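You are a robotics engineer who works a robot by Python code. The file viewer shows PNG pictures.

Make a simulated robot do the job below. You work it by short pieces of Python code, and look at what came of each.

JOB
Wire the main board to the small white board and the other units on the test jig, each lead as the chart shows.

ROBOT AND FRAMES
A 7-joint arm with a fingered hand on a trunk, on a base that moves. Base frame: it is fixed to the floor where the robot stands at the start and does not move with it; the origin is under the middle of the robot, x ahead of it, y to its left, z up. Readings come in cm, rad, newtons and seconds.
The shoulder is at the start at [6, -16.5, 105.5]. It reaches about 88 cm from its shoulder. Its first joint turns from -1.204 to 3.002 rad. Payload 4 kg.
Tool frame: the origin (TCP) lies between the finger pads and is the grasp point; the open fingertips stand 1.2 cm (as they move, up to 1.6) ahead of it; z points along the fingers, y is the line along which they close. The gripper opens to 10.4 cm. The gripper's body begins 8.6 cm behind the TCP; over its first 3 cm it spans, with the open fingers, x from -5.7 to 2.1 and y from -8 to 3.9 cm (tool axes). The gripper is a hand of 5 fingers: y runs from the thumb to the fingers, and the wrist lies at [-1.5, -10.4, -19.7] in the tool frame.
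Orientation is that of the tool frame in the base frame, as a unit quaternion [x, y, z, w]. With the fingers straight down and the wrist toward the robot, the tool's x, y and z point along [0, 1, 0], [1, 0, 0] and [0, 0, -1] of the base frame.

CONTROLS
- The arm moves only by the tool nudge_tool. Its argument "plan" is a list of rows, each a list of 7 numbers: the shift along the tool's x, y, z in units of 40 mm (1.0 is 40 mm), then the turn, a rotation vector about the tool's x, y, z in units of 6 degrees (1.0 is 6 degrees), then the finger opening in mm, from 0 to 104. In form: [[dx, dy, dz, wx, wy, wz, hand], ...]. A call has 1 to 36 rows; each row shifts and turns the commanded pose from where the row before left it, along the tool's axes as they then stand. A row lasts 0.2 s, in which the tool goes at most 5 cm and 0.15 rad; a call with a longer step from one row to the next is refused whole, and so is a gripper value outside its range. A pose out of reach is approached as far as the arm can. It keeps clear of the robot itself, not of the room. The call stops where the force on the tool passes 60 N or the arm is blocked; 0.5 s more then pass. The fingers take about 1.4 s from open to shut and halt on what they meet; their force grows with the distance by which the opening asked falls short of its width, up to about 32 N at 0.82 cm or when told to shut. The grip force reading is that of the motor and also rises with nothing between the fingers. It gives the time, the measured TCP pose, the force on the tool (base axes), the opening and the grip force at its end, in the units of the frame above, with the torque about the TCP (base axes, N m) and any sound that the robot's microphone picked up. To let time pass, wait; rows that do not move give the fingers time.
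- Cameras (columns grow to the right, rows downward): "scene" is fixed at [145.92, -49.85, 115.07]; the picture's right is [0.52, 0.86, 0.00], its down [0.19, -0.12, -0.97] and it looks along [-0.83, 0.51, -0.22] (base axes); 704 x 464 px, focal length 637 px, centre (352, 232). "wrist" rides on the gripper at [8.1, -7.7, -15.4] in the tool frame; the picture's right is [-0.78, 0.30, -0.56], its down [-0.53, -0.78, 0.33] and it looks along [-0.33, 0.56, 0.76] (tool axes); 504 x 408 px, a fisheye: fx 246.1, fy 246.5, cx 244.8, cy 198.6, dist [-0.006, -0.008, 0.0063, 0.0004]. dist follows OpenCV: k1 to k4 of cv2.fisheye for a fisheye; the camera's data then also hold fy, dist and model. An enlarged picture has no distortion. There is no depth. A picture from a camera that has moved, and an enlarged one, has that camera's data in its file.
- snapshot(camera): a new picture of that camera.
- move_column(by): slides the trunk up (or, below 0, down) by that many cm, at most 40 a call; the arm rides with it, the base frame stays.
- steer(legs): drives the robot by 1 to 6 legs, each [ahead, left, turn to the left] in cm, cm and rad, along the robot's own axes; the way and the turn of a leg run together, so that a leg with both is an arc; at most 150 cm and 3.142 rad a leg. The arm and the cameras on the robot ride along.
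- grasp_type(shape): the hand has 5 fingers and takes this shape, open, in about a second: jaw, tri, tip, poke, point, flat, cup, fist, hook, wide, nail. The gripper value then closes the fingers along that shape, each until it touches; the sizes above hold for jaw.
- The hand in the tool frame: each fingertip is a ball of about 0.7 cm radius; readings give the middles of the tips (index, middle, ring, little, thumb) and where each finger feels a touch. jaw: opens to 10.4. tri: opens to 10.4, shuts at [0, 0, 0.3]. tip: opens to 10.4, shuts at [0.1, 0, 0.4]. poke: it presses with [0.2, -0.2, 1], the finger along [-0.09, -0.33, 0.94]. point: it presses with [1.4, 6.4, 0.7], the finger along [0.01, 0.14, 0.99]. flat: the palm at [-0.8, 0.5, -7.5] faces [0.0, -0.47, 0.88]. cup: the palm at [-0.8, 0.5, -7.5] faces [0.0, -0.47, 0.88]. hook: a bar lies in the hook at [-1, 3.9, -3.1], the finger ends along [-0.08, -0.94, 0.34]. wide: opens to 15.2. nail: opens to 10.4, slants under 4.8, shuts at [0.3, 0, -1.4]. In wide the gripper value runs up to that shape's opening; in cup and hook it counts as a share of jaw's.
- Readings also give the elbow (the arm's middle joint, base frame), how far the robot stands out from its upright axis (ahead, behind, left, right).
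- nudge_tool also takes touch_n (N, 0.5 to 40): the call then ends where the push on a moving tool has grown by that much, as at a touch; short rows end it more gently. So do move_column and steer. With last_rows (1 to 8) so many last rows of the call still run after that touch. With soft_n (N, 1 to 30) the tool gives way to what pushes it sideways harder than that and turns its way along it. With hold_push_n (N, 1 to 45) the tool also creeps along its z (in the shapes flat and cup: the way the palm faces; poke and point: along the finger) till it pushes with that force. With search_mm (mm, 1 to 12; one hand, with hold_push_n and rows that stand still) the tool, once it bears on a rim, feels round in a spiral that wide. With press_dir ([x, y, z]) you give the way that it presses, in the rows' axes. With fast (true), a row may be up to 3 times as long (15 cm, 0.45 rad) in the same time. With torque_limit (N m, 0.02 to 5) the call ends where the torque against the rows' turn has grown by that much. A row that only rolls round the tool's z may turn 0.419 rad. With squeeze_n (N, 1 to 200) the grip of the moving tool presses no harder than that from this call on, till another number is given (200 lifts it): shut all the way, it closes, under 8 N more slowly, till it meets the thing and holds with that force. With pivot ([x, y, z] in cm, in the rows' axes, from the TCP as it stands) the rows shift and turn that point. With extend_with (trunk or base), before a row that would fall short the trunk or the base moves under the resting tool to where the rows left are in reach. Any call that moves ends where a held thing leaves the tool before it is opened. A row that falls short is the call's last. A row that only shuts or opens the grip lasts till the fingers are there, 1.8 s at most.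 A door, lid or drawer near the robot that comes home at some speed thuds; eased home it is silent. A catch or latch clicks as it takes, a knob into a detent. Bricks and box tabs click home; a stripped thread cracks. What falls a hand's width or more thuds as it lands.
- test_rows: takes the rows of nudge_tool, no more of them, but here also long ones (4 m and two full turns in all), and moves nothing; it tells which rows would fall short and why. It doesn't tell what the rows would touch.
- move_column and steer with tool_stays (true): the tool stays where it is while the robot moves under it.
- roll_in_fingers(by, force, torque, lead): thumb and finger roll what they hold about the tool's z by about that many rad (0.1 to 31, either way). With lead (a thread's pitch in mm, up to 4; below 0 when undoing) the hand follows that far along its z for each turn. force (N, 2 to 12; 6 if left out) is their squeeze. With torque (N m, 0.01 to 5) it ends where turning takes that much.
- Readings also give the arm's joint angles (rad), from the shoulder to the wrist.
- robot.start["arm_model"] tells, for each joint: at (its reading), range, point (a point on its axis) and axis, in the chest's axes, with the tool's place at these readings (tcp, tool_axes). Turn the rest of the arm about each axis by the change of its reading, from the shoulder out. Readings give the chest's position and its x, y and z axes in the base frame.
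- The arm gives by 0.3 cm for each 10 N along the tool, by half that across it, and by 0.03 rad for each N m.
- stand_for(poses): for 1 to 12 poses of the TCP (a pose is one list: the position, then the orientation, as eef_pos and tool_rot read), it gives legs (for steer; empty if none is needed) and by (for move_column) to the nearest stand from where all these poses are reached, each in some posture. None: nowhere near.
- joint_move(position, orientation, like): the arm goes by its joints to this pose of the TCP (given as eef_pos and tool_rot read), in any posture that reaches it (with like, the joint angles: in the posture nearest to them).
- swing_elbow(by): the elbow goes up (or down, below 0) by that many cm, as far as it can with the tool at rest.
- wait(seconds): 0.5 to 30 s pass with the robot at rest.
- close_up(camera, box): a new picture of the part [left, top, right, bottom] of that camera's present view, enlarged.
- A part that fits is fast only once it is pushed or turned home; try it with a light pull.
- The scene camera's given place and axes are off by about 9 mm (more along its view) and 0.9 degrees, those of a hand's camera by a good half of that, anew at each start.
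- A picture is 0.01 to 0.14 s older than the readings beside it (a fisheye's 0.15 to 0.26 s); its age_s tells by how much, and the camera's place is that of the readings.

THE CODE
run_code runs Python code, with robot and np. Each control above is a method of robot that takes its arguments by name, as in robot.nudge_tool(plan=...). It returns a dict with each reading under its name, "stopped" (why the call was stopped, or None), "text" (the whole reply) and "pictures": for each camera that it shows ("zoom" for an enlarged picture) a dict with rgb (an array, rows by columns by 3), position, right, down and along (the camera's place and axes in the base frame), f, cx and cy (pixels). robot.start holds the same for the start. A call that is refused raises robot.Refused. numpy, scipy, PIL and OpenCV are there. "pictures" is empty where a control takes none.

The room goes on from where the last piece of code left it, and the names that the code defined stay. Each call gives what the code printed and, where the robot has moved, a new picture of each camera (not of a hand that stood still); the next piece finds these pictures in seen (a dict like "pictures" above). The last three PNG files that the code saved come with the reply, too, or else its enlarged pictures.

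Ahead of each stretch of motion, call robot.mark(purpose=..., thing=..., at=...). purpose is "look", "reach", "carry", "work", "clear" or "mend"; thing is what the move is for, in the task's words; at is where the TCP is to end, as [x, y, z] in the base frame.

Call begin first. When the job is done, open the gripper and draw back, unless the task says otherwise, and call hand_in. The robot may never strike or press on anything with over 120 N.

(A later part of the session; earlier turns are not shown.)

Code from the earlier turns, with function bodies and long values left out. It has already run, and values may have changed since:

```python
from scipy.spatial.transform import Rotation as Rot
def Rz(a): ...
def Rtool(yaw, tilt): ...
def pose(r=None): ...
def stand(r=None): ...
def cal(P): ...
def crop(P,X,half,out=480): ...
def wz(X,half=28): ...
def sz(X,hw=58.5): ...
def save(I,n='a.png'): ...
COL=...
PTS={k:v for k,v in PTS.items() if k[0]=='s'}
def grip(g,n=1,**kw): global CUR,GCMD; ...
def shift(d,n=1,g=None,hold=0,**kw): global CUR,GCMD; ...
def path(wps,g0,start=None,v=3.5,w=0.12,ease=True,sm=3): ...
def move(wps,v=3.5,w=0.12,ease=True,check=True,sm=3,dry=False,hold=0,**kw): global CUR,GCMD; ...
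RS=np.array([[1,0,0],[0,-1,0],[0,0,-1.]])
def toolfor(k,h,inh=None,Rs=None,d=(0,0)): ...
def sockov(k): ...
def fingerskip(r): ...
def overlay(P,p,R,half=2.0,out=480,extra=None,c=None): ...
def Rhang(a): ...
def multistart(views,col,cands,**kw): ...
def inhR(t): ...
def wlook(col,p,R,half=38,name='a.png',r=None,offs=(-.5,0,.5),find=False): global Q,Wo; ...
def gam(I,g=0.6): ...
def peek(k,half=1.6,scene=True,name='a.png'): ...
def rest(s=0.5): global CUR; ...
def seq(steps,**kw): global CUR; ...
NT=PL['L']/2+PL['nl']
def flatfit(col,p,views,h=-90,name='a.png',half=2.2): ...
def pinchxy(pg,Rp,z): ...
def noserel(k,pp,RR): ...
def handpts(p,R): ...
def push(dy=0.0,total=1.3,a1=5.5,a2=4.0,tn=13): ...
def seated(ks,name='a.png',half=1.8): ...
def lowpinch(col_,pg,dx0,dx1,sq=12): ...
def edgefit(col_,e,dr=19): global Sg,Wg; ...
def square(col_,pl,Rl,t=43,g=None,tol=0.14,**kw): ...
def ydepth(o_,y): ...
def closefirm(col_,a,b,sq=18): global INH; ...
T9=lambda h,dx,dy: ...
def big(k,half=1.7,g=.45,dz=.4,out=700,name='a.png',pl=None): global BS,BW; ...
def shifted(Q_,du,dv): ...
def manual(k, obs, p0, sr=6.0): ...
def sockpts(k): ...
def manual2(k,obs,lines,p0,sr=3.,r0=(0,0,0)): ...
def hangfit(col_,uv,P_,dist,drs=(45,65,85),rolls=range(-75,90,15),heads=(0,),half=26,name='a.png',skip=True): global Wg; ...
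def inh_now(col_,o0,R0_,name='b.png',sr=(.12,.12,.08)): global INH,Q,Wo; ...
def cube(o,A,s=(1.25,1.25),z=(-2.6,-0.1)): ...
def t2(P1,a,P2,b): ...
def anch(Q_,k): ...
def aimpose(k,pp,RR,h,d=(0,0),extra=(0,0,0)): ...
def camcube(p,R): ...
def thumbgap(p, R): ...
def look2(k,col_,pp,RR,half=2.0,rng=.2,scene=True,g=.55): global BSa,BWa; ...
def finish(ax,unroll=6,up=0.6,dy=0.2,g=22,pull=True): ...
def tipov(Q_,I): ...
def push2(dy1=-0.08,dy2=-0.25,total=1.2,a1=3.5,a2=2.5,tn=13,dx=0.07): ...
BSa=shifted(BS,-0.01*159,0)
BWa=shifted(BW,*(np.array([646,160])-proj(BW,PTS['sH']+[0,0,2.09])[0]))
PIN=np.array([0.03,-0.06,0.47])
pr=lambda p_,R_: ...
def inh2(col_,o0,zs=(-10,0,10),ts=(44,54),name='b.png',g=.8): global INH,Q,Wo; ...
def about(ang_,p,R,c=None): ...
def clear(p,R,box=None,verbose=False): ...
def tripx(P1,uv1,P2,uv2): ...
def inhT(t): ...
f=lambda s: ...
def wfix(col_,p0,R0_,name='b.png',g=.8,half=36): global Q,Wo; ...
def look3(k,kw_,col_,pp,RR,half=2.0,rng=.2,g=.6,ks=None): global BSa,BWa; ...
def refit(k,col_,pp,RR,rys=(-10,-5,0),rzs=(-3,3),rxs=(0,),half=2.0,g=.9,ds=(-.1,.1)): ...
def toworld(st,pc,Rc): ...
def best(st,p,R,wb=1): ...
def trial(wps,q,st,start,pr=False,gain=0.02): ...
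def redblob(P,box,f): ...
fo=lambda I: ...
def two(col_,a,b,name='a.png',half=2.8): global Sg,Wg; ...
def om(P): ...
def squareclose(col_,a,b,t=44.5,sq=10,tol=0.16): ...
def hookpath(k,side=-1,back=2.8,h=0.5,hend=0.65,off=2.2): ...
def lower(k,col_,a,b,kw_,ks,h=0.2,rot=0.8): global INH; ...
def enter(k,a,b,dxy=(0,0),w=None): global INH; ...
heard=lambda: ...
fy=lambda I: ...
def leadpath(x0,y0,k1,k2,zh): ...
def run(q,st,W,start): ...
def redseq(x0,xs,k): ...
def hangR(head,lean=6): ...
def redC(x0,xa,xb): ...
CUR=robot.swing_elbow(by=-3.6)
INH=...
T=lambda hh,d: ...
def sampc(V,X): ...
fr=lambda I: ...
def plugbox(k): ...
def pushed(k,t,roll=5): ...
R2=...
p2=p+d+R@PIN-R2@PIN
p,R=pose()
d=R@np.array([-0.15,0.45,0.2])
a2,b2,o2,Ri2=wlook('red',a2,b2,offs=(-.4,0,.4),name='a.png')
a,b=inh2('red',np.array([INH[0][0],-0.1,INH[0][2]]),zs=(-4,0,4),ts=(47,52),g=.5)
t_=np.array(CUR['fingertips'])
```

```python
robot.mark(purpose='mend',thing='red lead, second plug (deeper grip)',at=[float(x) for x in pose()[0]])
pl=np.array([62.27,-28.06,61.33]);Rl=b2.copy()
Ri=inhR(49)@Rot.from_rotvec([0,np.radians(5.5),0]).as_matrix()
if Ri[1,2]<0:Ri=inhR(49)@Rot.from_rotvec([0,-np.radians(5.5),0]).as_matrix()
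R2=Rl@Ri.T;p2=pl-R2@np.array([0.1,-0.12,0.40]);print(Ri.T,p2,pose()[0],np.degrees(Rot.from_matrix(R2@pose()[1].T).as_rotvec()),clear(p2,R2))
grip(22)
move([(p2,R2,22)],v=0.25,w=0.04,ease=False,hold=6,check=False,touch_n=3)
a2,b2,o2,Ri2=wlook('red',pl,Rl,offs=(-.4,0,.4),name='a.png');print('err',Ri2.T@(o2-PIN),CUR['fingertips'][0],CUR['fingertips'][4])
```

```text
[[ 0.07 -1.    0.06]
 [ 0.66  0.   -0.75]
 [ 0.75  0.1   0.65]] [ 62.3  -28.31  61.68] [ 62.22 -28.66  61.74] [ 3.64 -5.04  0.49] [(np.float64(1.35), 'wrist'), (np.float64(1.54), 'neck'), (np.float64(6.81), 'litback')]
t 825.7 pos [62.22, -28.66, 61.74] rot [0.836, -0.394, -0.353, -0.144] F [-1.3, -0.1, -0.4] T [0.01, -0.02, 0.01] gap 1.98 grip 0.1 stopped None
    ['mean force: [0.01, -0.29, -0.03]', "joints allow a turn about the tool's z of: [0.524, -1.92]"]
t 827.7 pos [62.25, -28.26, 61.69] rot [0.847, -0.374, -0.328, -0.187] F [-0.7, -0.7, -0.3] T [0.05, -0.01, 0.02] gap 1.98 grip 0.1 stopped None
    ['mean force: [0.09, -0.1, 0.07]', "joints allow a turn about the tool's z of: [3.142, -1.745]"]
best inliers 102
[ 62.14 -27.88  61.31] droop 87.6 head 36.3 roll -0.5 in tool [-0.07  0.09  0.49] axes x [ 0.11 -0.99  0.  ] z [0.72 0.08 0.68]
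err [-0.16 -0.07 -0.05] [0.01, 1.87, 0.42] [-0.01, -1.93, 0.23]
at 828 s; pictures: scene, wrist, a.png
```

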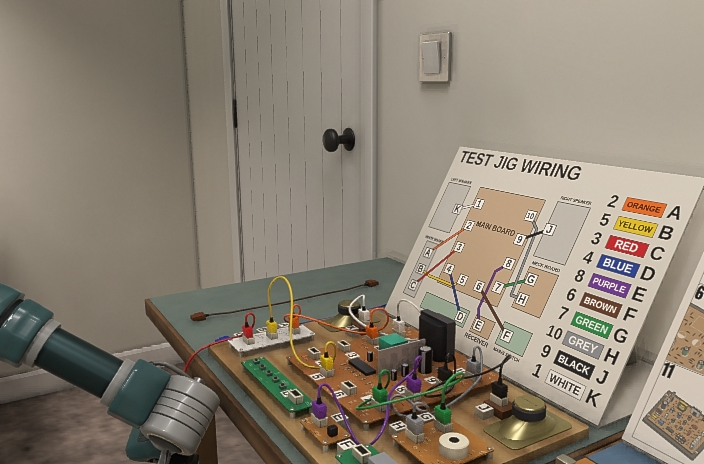

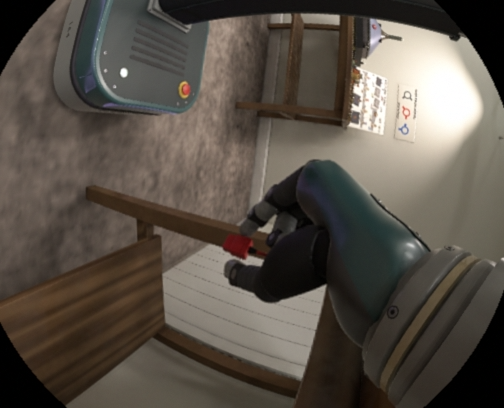

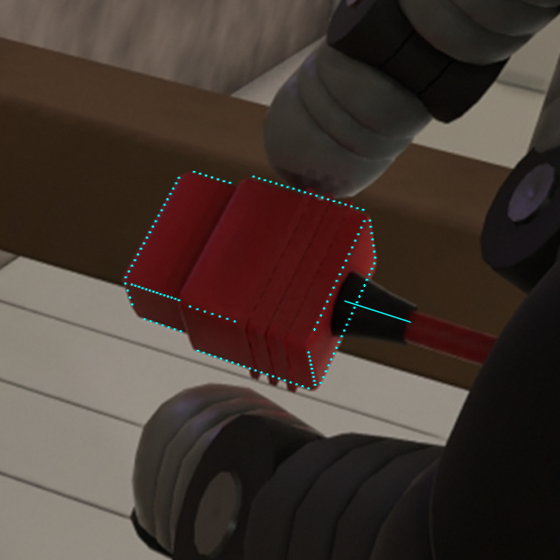

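```python
a,b=closefirm('red',a2+pose()[1]@np.array([0,-0.15,0]),b2,sq=10)
a,b=inh2('red',np.array([INH[0][0],-0.1,INH[0][2]]),zs=(-4,2,8),ts=(45,50),g=.5)
t_=np.array(CUR['fingertips']);print('pinch in plug frame',INH[1].T@(t_[0]-INH[0]),INH[1].T@(t_[4]-INH[0]))
```

```text
t 828.8 pos [62.26, -28.26, 61.69] rot [0.847, -0.374, -0.328, -0.187] F [-0.9, -0.6, 0.6] T [0.0, 0.0, 0.02] gap 0.91 grip 7.2 stopped None
    ['mean force: [-0.24, 0.1, -0.17]', 'touch: [[0.08, 0.78, 0.39], -, -, -, [0.0, -0.92, 0.24]]', "joints allow a turn about the tool's z of: [3.142, -1.745]"]
t 829.8 pos [62.26, -28.26, 61.69] rot [0.847, -0.374, -0.328, -0.187] F [0.0, 0.5, -0.4] T [0.0, 0.02, -0.01] gap 0.85 grip 10.1 stopped None
    ['mean force: [0.18, -0.36, 0.23]', 'touch: [[0.02, 0.77, 0.37], -, -, -, [-0.05, -0.9, 0.31]]', "joints allow a turn about the tool's z of: [3.142, -1.745]"]
tips [0.15 1.04 0.41] [-0.06 -1.42  0.27]
best inliers 68
[ 62.37 -27.65  61.32] droop 86.6 head 42.1 roll 3.1 in tool [-0.08 -0.22  0.52] axes x [-0.   -1.    0.03] z [0.71 0.02 0.7 ]
best inliers 69
in hand [-0.13 -0.17  0.63] axis [0.72 0.01 0.69] x [-0.   -1.    0.01] tips [0.15 1.04 0.41] [-0.06 -1.42  0.27]
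pinch in plug frame [-1.21  0.34  0.05] [ 1.25  0.32 -0.21]
at 830 s; pictures: scene, wrist, a.png, b.png
```

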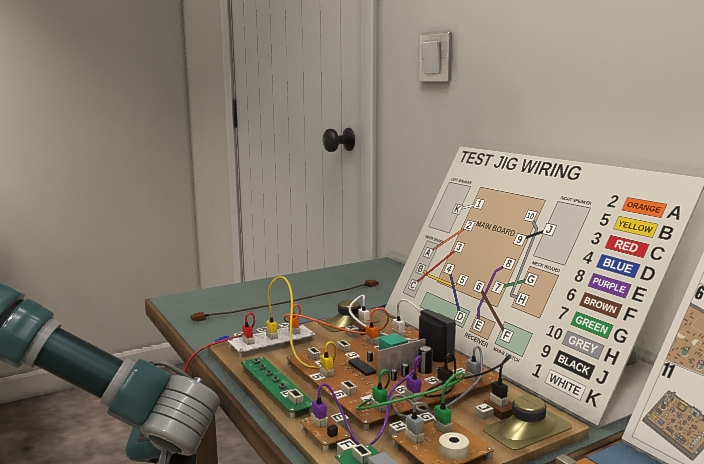

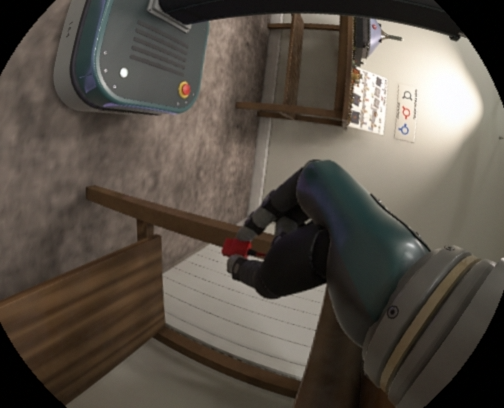

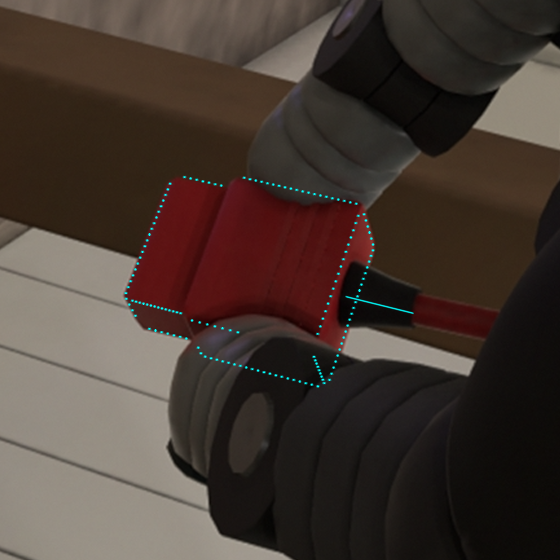

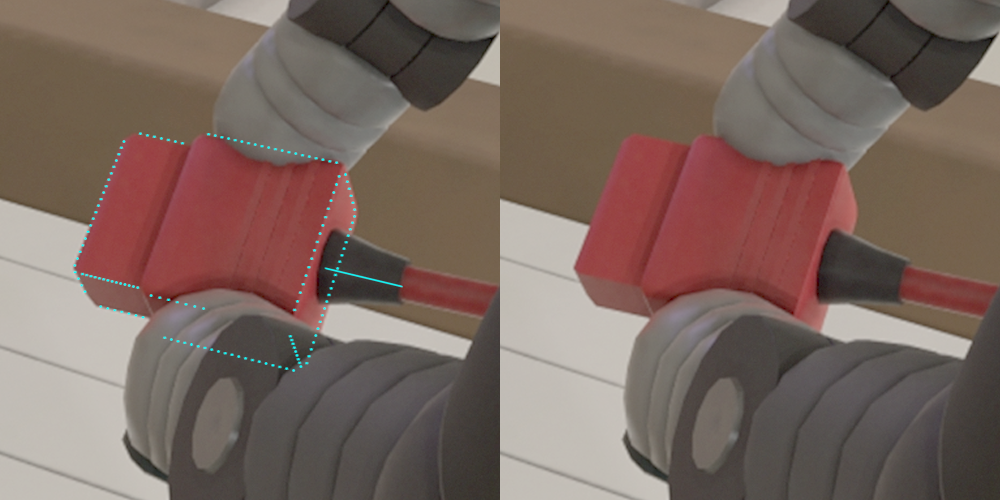

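```python
grip(22)
p,R=pose();d=R@np.array([-0.27,0.12,0.22]);print(clear(p+d,R))
shift(d,n=2,hold=5,touch_n=3)
a2,b2,o2,Ri2=wlook('red',a2,b2,offs=(-.4,0,.4),name='a.png');err=Ri2.T@(o2-PIN);print('err',err)
```

```text
t 831.3 pos [62.26, -28.26, 61.69] rot [0.847, -0.374, -0.328, -0.187] F [-0.8, -0.3, 0.5] T [-0.02, 0.02, -0.01] gap 1.97 grip 0.0 stopped None
    ['mean force: [-0.13, 0.15, 0.09]', "joints allow a turn about the tool's z of: [3.142, -1.745]"]
[(np.float64(1.17), 'wrist'), (np.float64(1.34), 'neck'), (np.float64(6.63), 'litback')]
t 833.0 pos [61.91, -27.97, 61.63] rot [0.847, -0.374, -0.328, -0.187] F [-0.6, 0.5, 0.0] T [0.01, 0.01, 0.0] gap 1.97 grip 0.0 stopped None
    ['mean force: [0.09, 0.03, -0.13]', "joints allow a turn about the tool's z of: [3.142, -1.745]"]
best inliers 97
[ 62.16 -27.65  61.33] droop 87.1 head 37.4 roll -1.0 in tool [ 0.16 -0.33  0.36] axes x [ 0.1  -0.99  0.03] z [0.73 0.09 0.68]
err [ 0.28  0.16 -0.01]
at 833 s; pictures: scene, wrist, a.png
```

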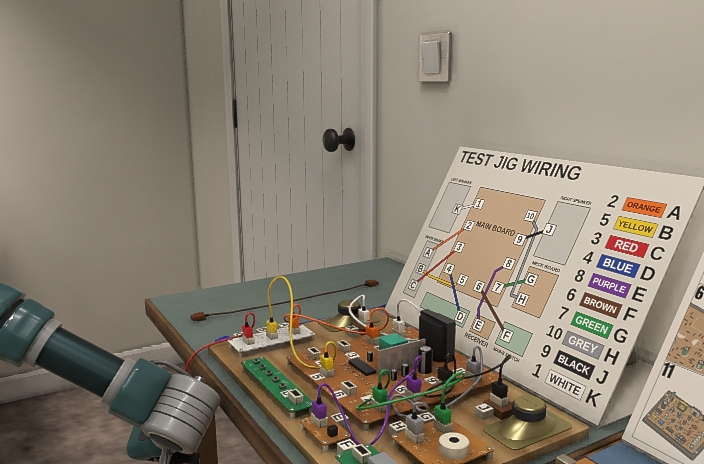

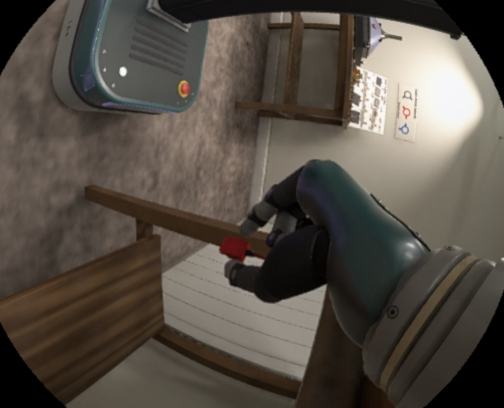

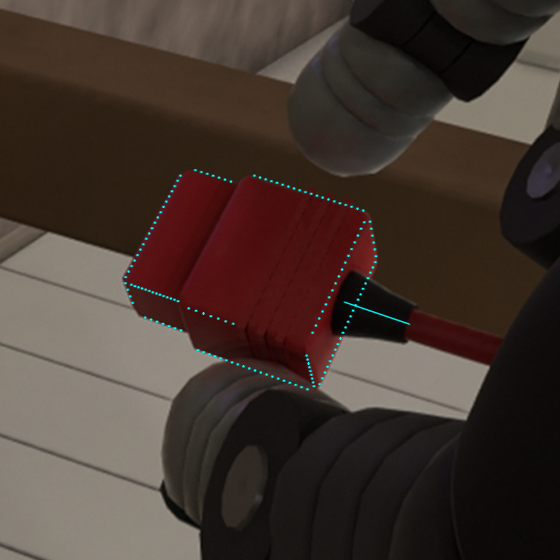

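```python
a,b=closefirm('red',a2+pose()[1]@np.array([0,0.2,0.1]),b2,sq=10)
a,b=inh2('red',np.array([INH[0][0],-0.1,INH[0][2]]),zs=(-4,2,8),ts=(45,50),g=.5)
t_=np.array(CUR['fingertips']);print('pinch in plug frame',INH[1].T@(t_[0]-INH[0]),INH[1].T@(t_[4]-INH[0]))
```

```text
t 834.1 pos [61.92, -27.97, 61.64] rot [0.847, -0.374, -0.328, -0.187] F [-0.6, 0.3, 0.0] T [-0.03, -0.02, -0.03] gap 0.72 grip 6.7 stopped None
    ['mean force: [-0.06, 0.02, 0.07]', 'touch: [[0.1, 0.61, 0.45], -, -, -, [-0.11, -0.98, 0.32]]', "joints allow a turn about the tool's z of: [3.142, -1.745]"]
t 835.1 pos [61.92, -27.97, 61.64] rot [0.847, -0.374, -0.328, -0.187] F [0.3, -1.1, 0.8] T [0.02, 0.01, -0.04] gap 0.72 grip 10.3 stopped None
    ['mean force: [-0.02, -0.19, -0.08]', 'touch: [[0.22, 0.63, 0.47], -, -, -, [-0.11, -0.99, 0.31]]', "joints allow a turn about the tool's z of: [3.142, -1.745]"]
tips [0.18 1.06 0.39] [-0.13 -1.5   0.32]
best inliers 47
[ 61.74 -27.56  61.18] droop 85.8 head 41.1 roll 1.5 in tool [ 0.02 -0.06  0.7 ] axes x [ 0.03 -1.    0.04] z [0.74 0.05 0.67]
best inliers 61
in hand [ 0.04 -0.17  0.61] axis [ 0.8  -0.11  0.6 ] x [-0.13 -0.99 -0.01] tips [0.18 1.06 0.39] [-0.13 -1.5   0.32]
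pinch in plug frame [-1.23  0.17 -0.15] [ 1.35  0.22 -0.16]
at 835 s; pictures: scene, wrist, a.png, b.png
```

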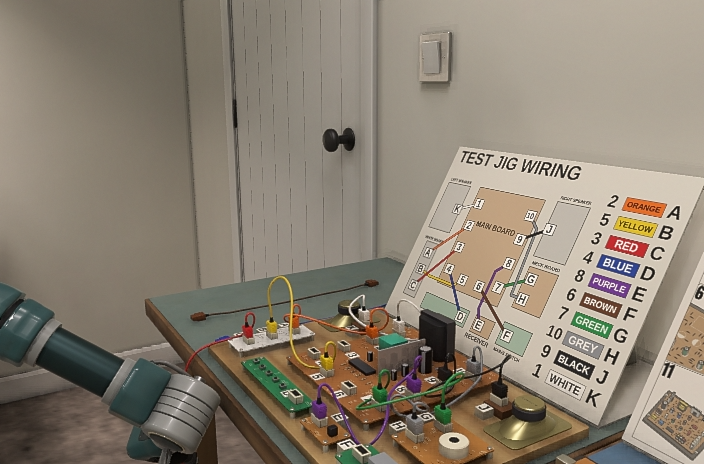

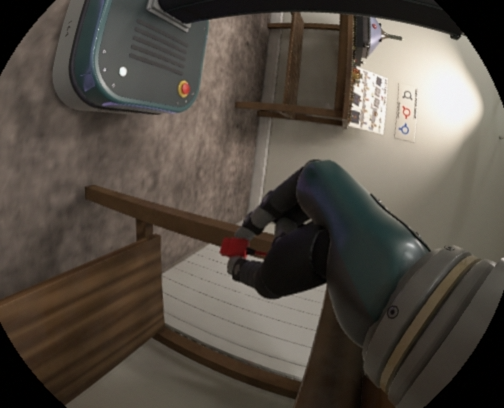

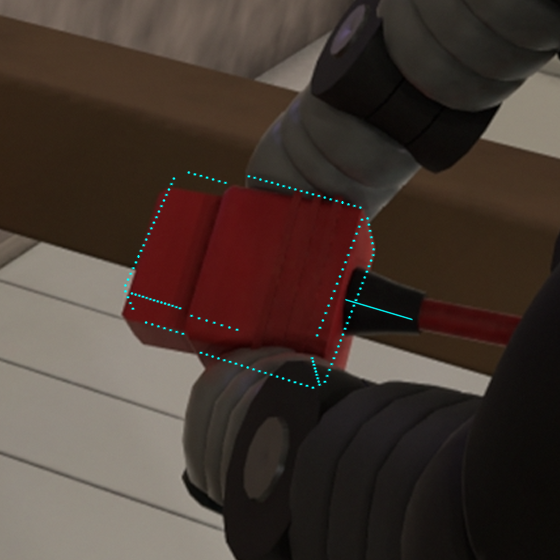

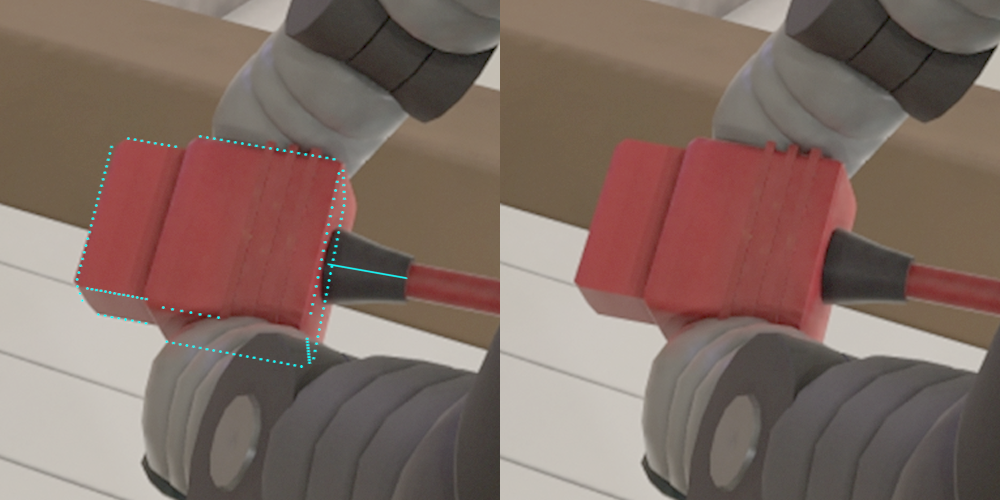

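```python
Ri=Rot.from_matrix(np.array([INH[1],inhR(46)])).mean(weights=[.5,.5]).as_matrix();INH=(np.array([0.07,-0.2,0.5]),Ri);print(Ri.T)
p,R=pose();pS,RS2=toolfor('3',2.6,d=(0,0));print(pS,clear(pS,RS2))
w1=[(p+[0.5,-1.8,2],R,0),([62.6,-31,72],Rtool(208,48),0),([63.2,-30.5,82],Rtool(195,46),0),([65,-26,91],Rtool(184,44),0),([69,-17,95],Rtool(180,42),0)]
w2=[([74,-9,94],Rtool(180,42),0),(pS+[0,1.0,3.5],RS2,0),(pS,RS2,0)]
trial(w1+w2,CUR['joint angles'],stand(),pose())
print(min(clear(x[0],x[1])[0] for x in path(w1+w2,20,v=1)[2:]))
robot.mark(purpose='carry',thing='red lead, second plug, to socket 3',at=[float(x) for x in pS])
move(w1+w2,v=2.0,sm=3,hold=3)
print(CUR['joint angles'],CUR['fingertips'][0],CUR['fingertips'][4])
save(gam(crop(cal(sz(PTS['s4']+[-3,0,3],90)),PTS['s4']+[-3,0,3],10,800)['rgb'],.7),'b.png')
```

```text
[[-0.06 -1.   -0.01]
 [ 0.65 -0.04 -0.76]
 [ 0.76 -0.05  0.65]]
[76.42 -9.29 85.4 ] [(np.float64(3.24), 'thumbmcp'), (np.float64(3.28), 'th3a'), (np.float64(3.35), 'th1b')]
[ 0.06  0.65  0.3   1.24 -1.5   1.23  0.67] margin 0.48 step 0.17 minq6 1.23
(np.float64(2.21), 'neck')
t 842.6 pos [76.29, -9.36, 85.29] rot [-0.625, 0.658, 0.308, 0.285] F [0.1, 0.2, 0.3] T [0.01, 0.0, 0.02] gap 0.72 grip 9.6 stopped None
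    ['mean force: [-0.09, 0.32, -0.11]', 'touch: [[0.14, 0.67, 0.46], -, -, -, [-0.16, -0.96, 0.33]]', "joints allow a turn about the tool's z of: [2.269, -2.618]"]
[0.122, 0.515, 0.49, 1.258, -1.716, 1.398, 0.672] [0.18, 1.06, 0.39] [-0.22, -1.51, 0.35]
at 843 s; pictures: scene, wrist, b.png
```

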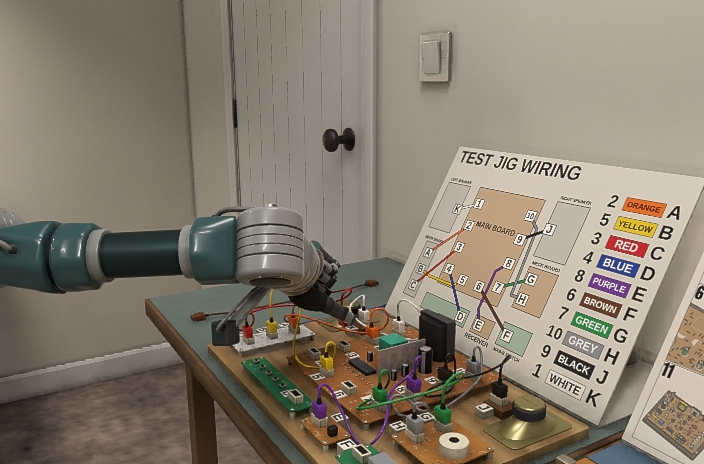

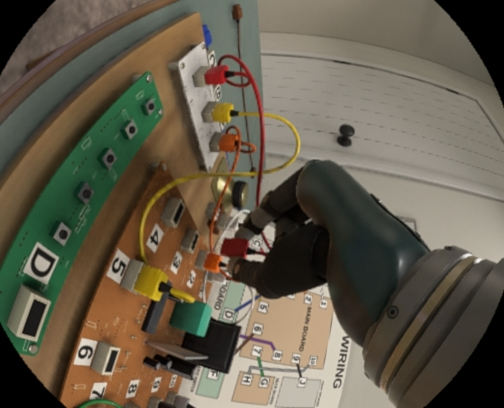

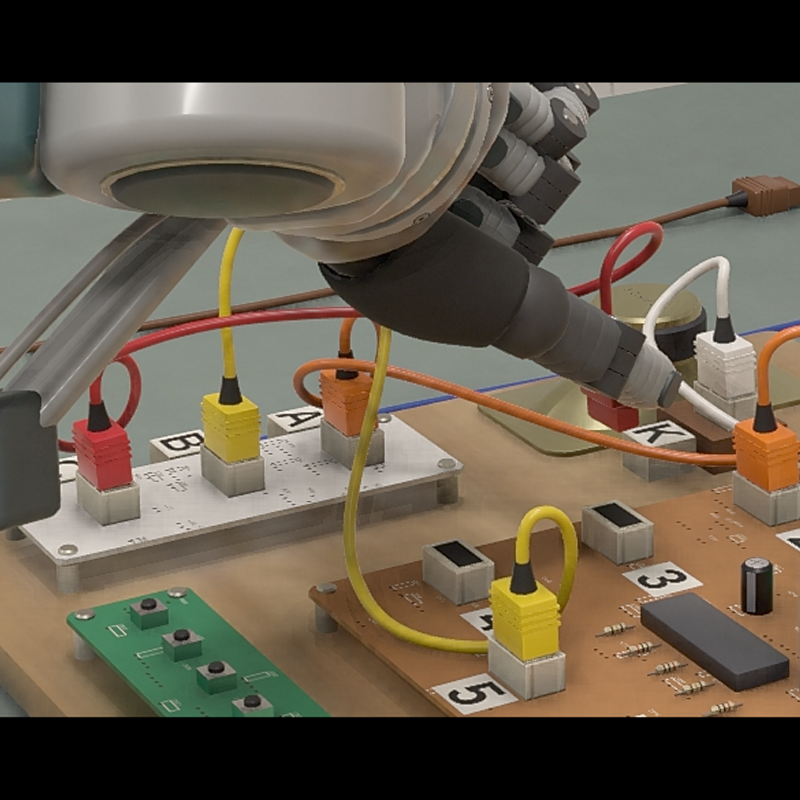

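```python
p,R=pose();pp,RR=p+R@INH[0],R@INH[1]
a,b=look3('3','3','red',pp,RR,ks='3',half=2.2)
```

```text
wrist anchor [ 0.06 -0.01] [10 10  0 10 10 10 10]
  scene anchor [-0. -0.] [10 10  0 10 10 10 10]
best inliers 96
nose [-0.13  0.01  2.44] [ 1.7 -1.2  2.3]
at 843 s; pictures: a.png
```

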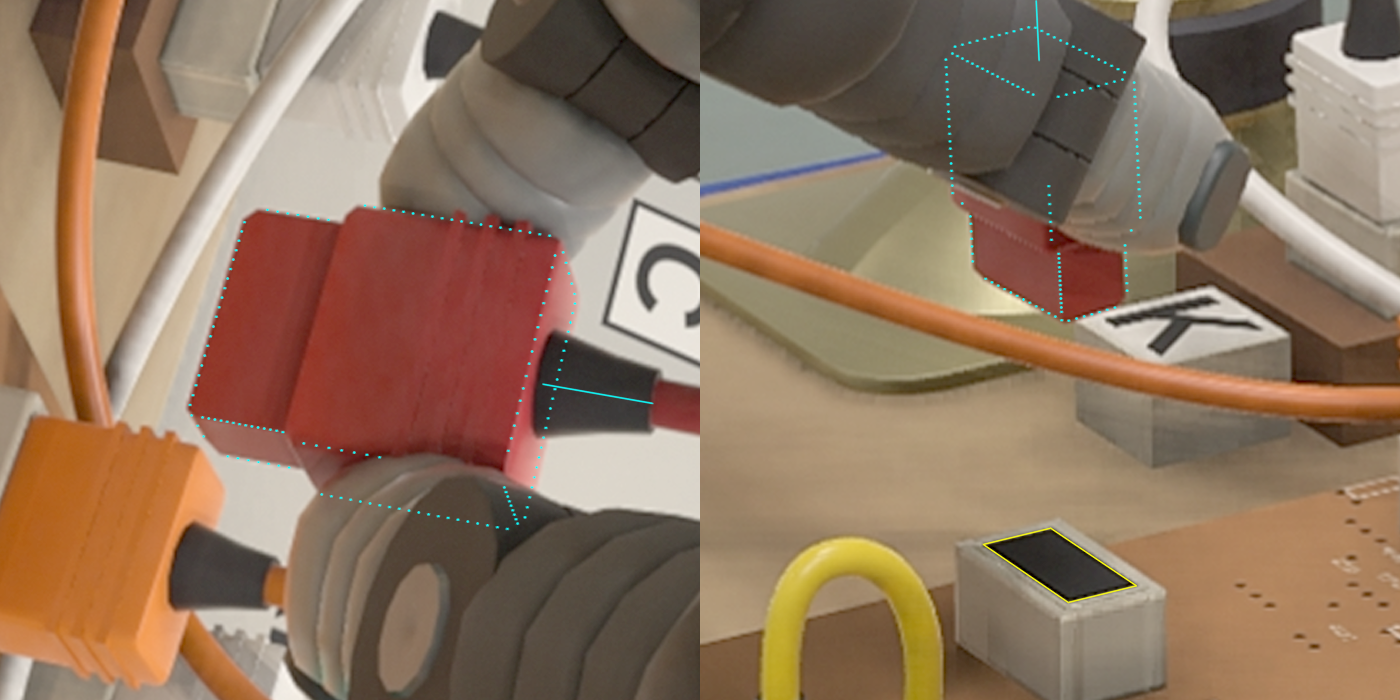

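```python
robot.mark(purpose='work',thing='red plug into socket 3',at=[76.5,-9.3,82.1])
p,R=pose();INH=(R.T@(a-p),R.T@b)
p1,R1=aimpose('3',a,b,0.3,d=(-0.03,0.0),extra=(0,1,0))
move([(p1,R1,0)],v=0.45,w=0.02,ease=False,check=False,hold=4,touch_n=3.5)
p,R=pose();pp,RR=p+R@INH[0],R@INH[1];print('expected',noserel('3',pp,RR),clear(p,R),CUR['fingertips'][0],CUR['fingertips'][4])
a,b=look3('3','4','red',pp,RR,ks='4',half=2.0)
c=PTS['s5']+[-1,1,2];save(np.hstack([gam(crop(cal(wz(c,70)),c,4,600)['rgb'],.7),gam(crop(cal(sz(c)),c,4.5,600)['rgb'],.7)]),'b.png')
```

```text
t 844.5 pos [76.4, -9.2, 83.35] rot [-0.607, 0.682, 0.306, 0.269] F [0.2, 0.1, 0.2] T [0.0, 0.01, 0.04] gap 0.72 grip 9.9 stopped None
    ['mean force: [-0.25, 0.05, -0.17]', 'touch: [[0.23, 0.57, 0.47], -, -, -, [-0.12, -1.04, 0.27]]', "joints allow a turn about the tool's z of: [2.094, -2.618]"]
expected [-0.08  0.11  0.48] [(np.float64(1.41), 'thumbmcp'), (np.float64(1.42), 'th1b'), (np.float64(1.62), 'th2b')] [0.18, 1.06, 0.39] [-0.22, -1.51, 0.35]
  wrist anchor [ 0.01 -0.07] [10 10  0 10 10 10 10]
  scene anchor [-0.01 -0.01] [10 10  0 10 10 10 10]
best inliers 102
nose [ 0.01 -0.02  0.36] [-3.8 -1.4 -0.5]
at 845 s; pictures: scene, wrist, a.png, b.png
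```

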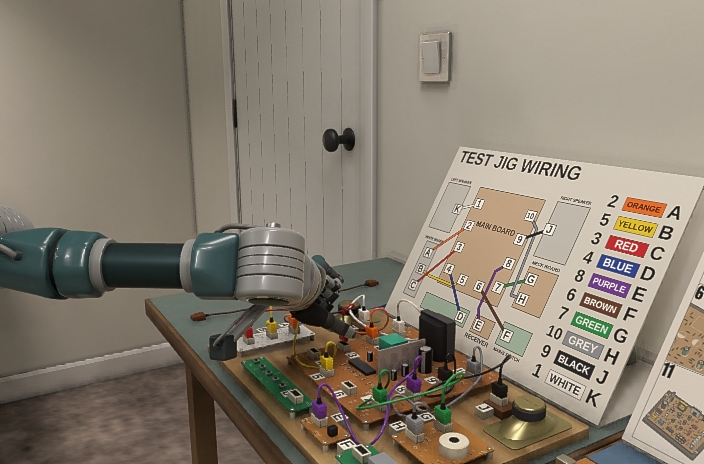

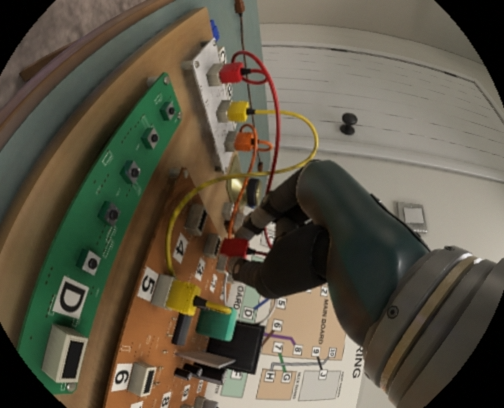

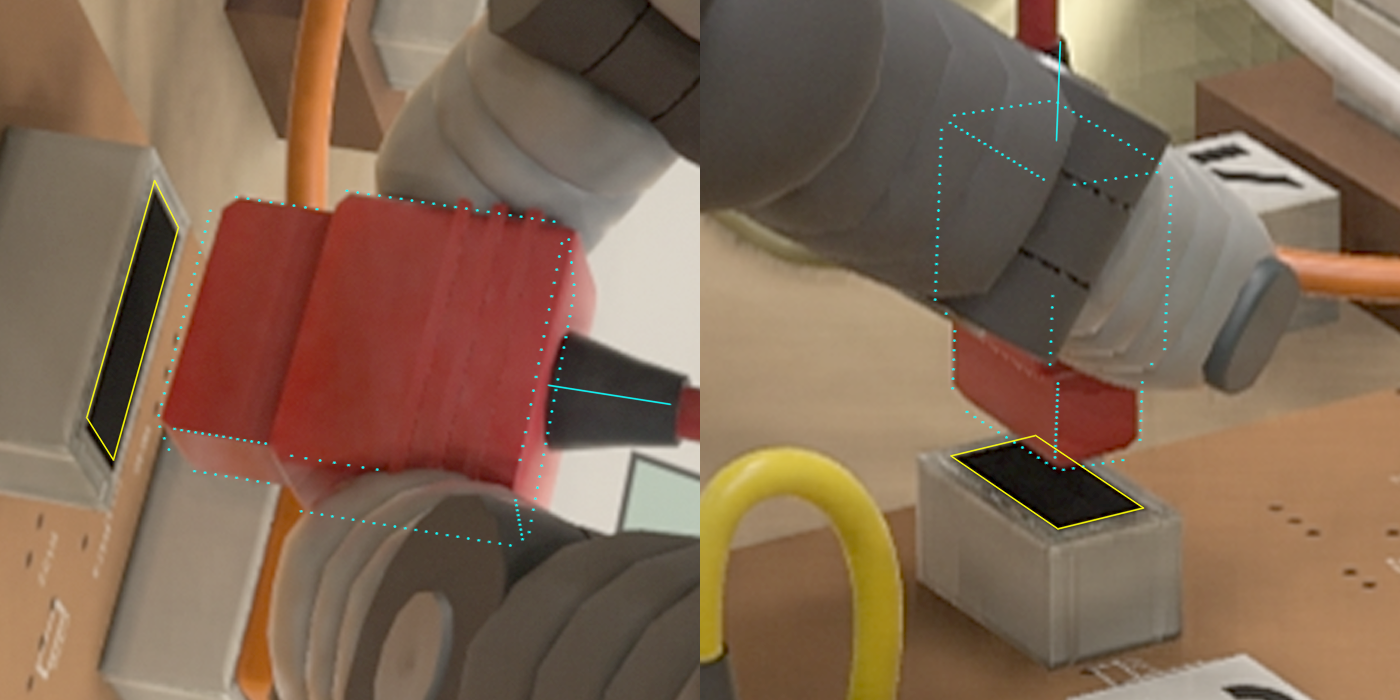

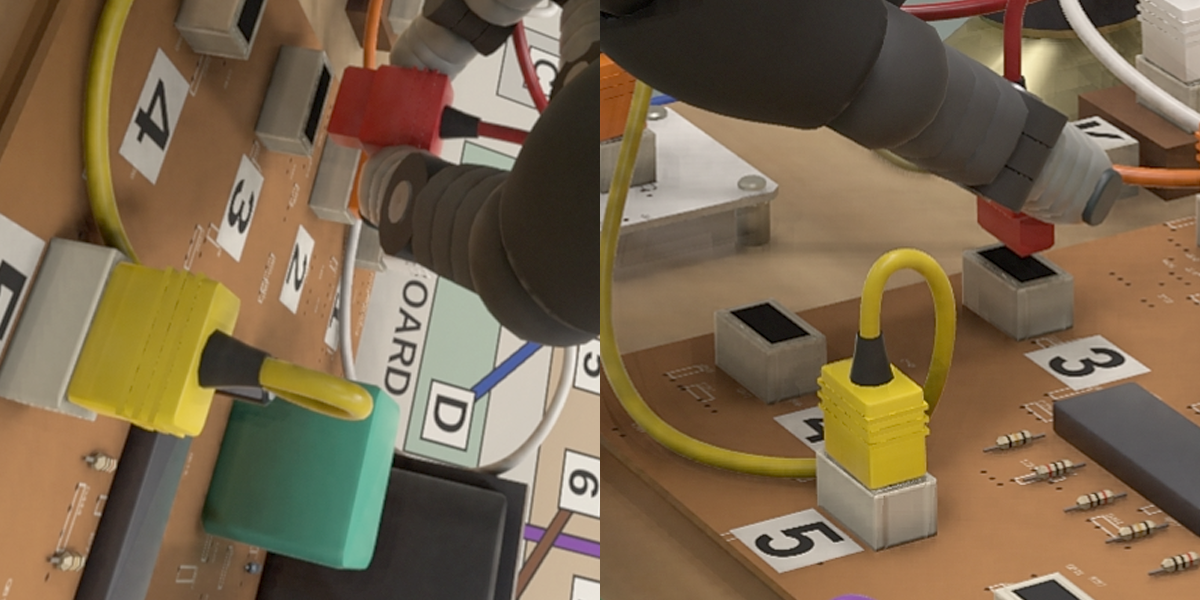

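```python
def tight(k,col_,nose,rxs=(-1,2),rys=(-2,1),rzs=(-2,2),d=0.05):
    sk=fingerskip(CUR);Rs=RS if (pose()[1]@INH[1])[0,0]>0 else RS@Rz(np.pi)
    cands=[]
    for dx in(-d,d):
      for rx in rxs:
        for ry in rys:
          for rz in rzs:
            R_=Rot.from_rotvec(np.radians([rx,ry,rz])).as_matrix()@Rs;cands.append((PTS['s'+k]+nose+[dx,0,0]-R_[:,2]*NT,R_))
    a,b=multistart([BWa,BSa],col_,cands,sp=(.15,.15,.15),sr=(.02,.02,.03),rngs=(.08,.05),skip=sk)
    print('nose',noserel(k,a,b),np.degrees(Rot.from_matrix(b@Rs.T).as_rotvec()).round(1))
    save(np.hstack([gam(overlay(BWa,a,b,2,700,sockov(k),c=a-[0,0,.6]),.7),gam(overlay(BSa,a,b,2,700,sockov(k),c=a-[0,0,.8]),.7)]));return a,b
a,b=tight('3','red',np.array([0,0.02,0.43]))
```

```text
best inliers 89
nose [-0.   -0.    0.39] [-1.8  0.8 -0.8]
at 845 s; pictures: a.png
```

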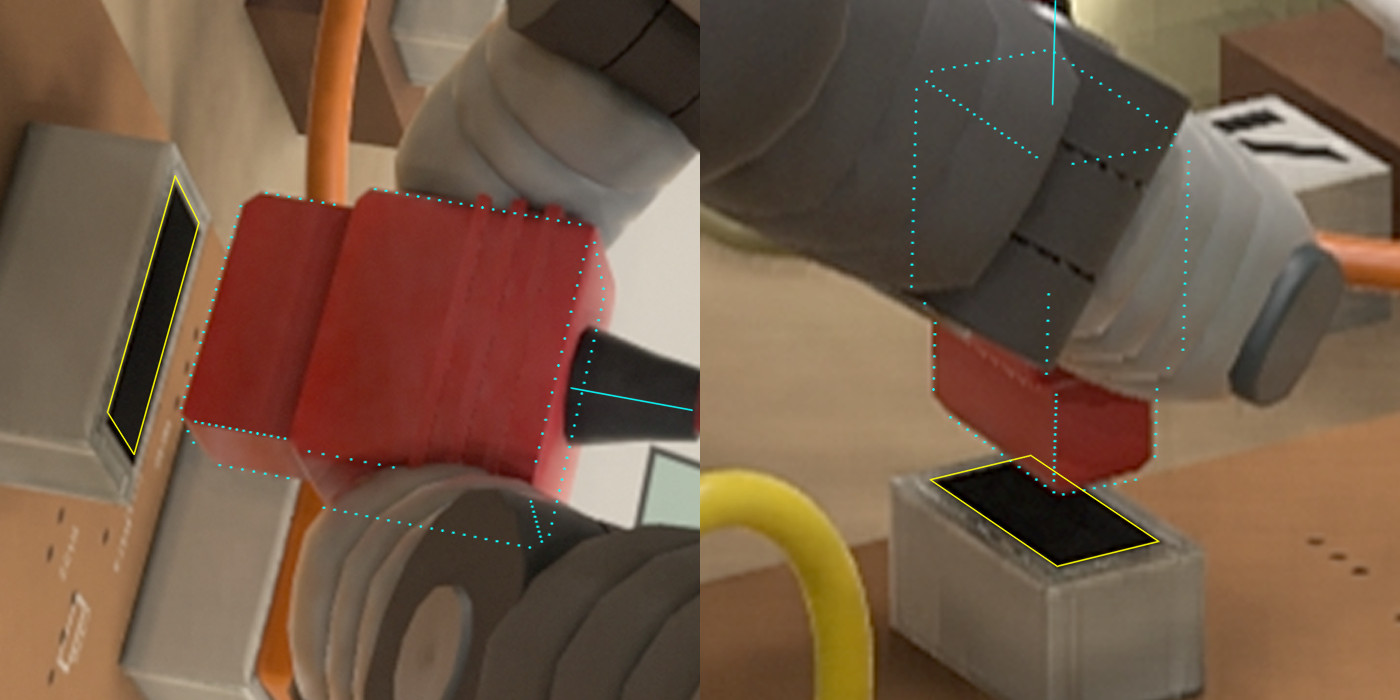

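```python
p,R=pose();INH=(R.T@(a-p),R.T@b)
seq([([-0.02,-0.01,-0.25],None,2),([0,0,-0.6],None,6),([0,0,0],None,2)],touch_n=3.5)
if CUR['stopped']:rest()
p,R=pose();pp,RR=p+R@INH[0],R@INH[1];print(noserel('3',pp,RR),CUR['fingertips'][0],CUR['fingertips'][4],clear(p,R))
peek('3',half=1.8)
```

```text
t 846.9 pos [76.34, -9.26, 82.64] rot [-0.607, 0.682, 0.306, 0.269] F [-1.0, -0.1, 1.5] T [-0.02, 0.01, 0.01] gap 0.71 grip 9.8 stopped stopped in row 9: the force on the tool changed by as much as was asked; the commanded pose now lies on the row's line, as far along as the tool got
    ['touch: [[0.02, 0.61, 0.48], -, -, -, [-0.22, -1.05, 0.22]]', "joints allow a turn about the tool's z of: [2.269, -2.618]", "stopped in row 9: the force on the tool changed by as much as was asked; the commanded pose now lies on the row's line, as far along as the tool got"]
t 847.4 pos [76.38, -9.26, 82.66] rot [-0.607, 0.682, 0.306, 0.269] F [0.2, 0.1, 2.4] T [0.01, 0.03, -0.01] gap 0.72 grip 9.8 stopped None
    ['mean force: [-0.52, 0.58, 2.15]', 'touch: [[0.19, 0.61, 0.46], -, -, -, [-0.11, -1.03, 0.24]]']
[-0.02 -0.06 -0.3 ] [0.23, 0.96, 0.51] [-0.22, -1.51, 0.35] [(np.float64(0.84), 'th1b'), (np.float64(0.92), 'thumbmcp'), (np.float64(1.0), 'th2b')]
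at 847 s; pictures: scene, wrist, a.png
```

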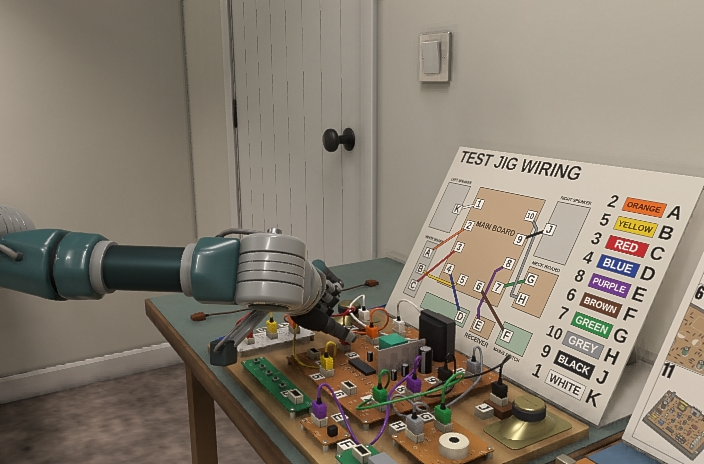

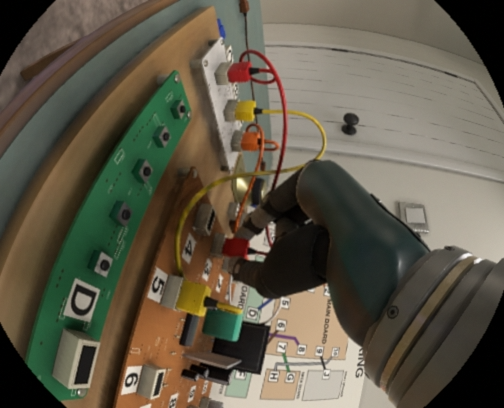

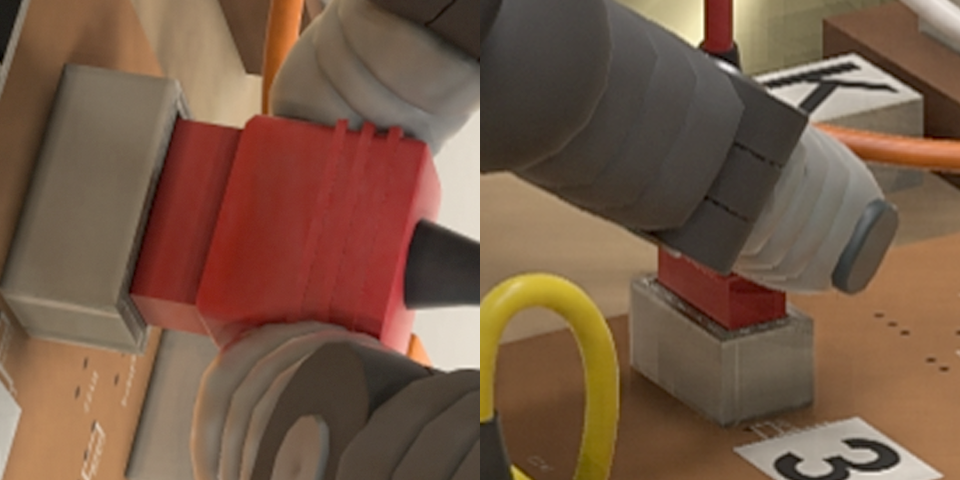

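```python
grip(0,squeeze_n=11)
ax=push2(dy1=-0.06,dy2=-0.17,total=1.15,a1=4,a2=2.5,dx=0.1)
print(heard())
peek('3',half=1.8)
```

```text
t 847.8 pos [76.39, -9.28, 82.66] rot [-0.607, 0.682, 0.306, 0.269] F [-0.5, 0.7, 2.4] T [0.01, -0.01, 0.01] gap 0.61 grip 11.4 stopped None
    ['mean force: [-0.23, 0.41, 1.95]', 'touch: [[0.09, 0.56, 0.52], -, -, -, [-0.17, -0.9, 0.28]]', "joints allow a turn about the tool's z of: [2.269, -2.618]"]
t 850.4 pos [76.66, -9.45, 82.06] rot [-0.572, 0.707, 0.333, 0.247] F [-0.2, 1.2, 7.3] T [0.03, 0.0, 0.01] gap 0.82 grip 10.8 stopped None
    ['mean force: [-1.07, 0.7, 8.11]', 'touch: [[0.07, 0.7, 0.38], -, -, -, [-0.27, -0.82, 0.28]]', "joints allow a turn about the tool's z of: [2.269, -2.618]", 'heard: snap']
tips [0.1  1.06 0.47] [-0.34 -1.28  0.26]
['heard: snap']
at 850 s; pictures: scene, wrist, a.png
```

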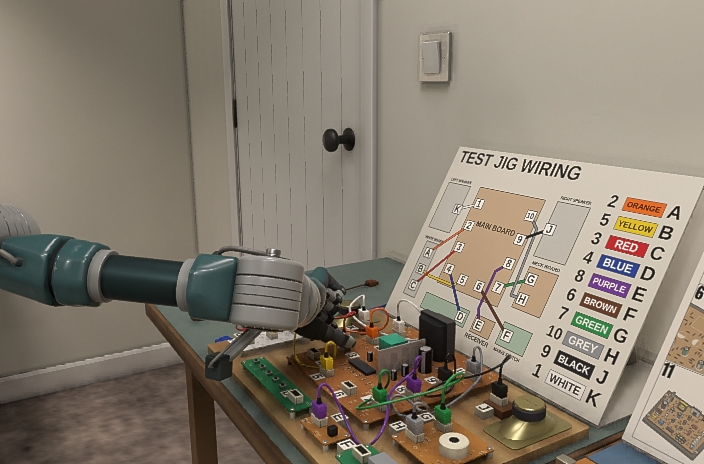

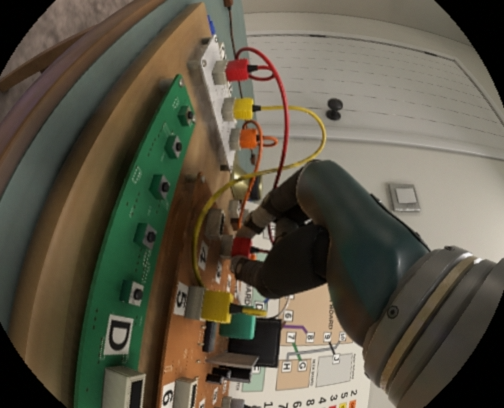

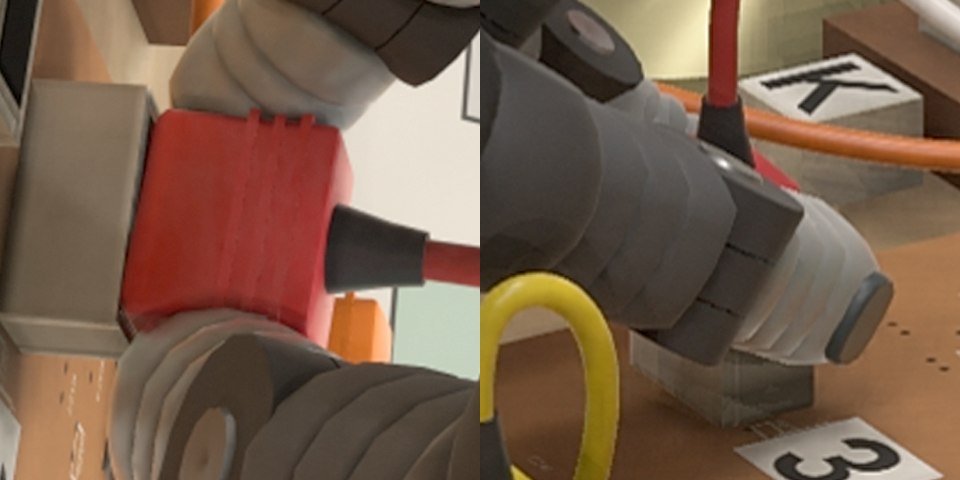

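```python
finish(ax,unroll=5.5,up=0.55,dy=0.15,g=20)
pb=np.array([50.06,-20.33,78.43]);Sb=cal(sz(pb));Wb=cal(wz(pb,22))
c_=sampc(Sb,pb+[0,0,.47]);print(c_,COL['brown'])
ab,bb=flatfit('brown',pb,[Sb],half=2.6)
p,R=pose();Rp=Rtool(180,-37);hov=pinchxy(ab,Rp,81.3)
wps=[(p-R[:,2]*3+[0,0,1.0],R,22),([78,-18,92],Rtool(180,44),22),([70,-24,97],Rtool(180,22),22),([58,-23,96],Rtool(180,-8),22),([51.5,-21,88],Rtool(180,-30),22),(hov+[0,0,2],Rp,22),(hov,Rp,22)]
qe=trial(wps,CUR['joint angles'],stand(),pose())
peek('3',half=1.8,name='b.png')
```

```text
t 851.9 pos [76.73, -9.26, 82.06] rot [-0.603, 0.686, 0.31, 0.265] F [-0.2, 1.9, 3.0] T [0.02, 0.01, 0.02] gap 0.83 grip 10.8 stopped None
    ['mean force: [-0.29, 1.72, 2.7]', 'touch: [[0.11, 0.69, 0.37], -, -, -, [-0.06, -0.86, 0.36]]', "joints allow a turn about the tool's z of: [2.269, -2.618]"]
t 852.8 pos [76.61, -9.33, 82.24] rot [-0.603, 0.686, 0.309, 0.265] F [-0.3, 3.2, -1.3] T [0.0, 0.02, -0.02] gap 0.83 grip 10.8 stopped None
    ['mean force: [0.16, 2.95, -1.01]', 'touch: [[0.08, 0.71, 0.34], -, -, -, [-0.05, -0.93, 0.26]]', "joints allow a turn about the tool's z of: [2.269, -2.618]"]
pull [0.16, 2.95, -1.01]
t 854.3 pos [76.58, -9.4, 82.21] rot [-0.602, 0.686, 0.309, 0.265] F [1.1, -0.2, -0.6] T [0.0, 0.02, 0.02] gap 2.09 grip 0.1 stopped None
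    ['mean force: [0.22, 0.8, -0.55]', "joints allow a turn about the tool's z of: [2.269, -2.618]"]
[105.  64.  43.] (115, 68, 45)
best inliers 118
brown [ 50.01 -20.32  78.43] droop 1.2 head -1.2 roll 0.1
[ 0.59  0.51 -0.68  1.07 -1.6   1.76  2.05] margin 0.22 step 0.18 minq6 1.37
at 854 s; pictures: scene, wrist, a.png, b.png
```

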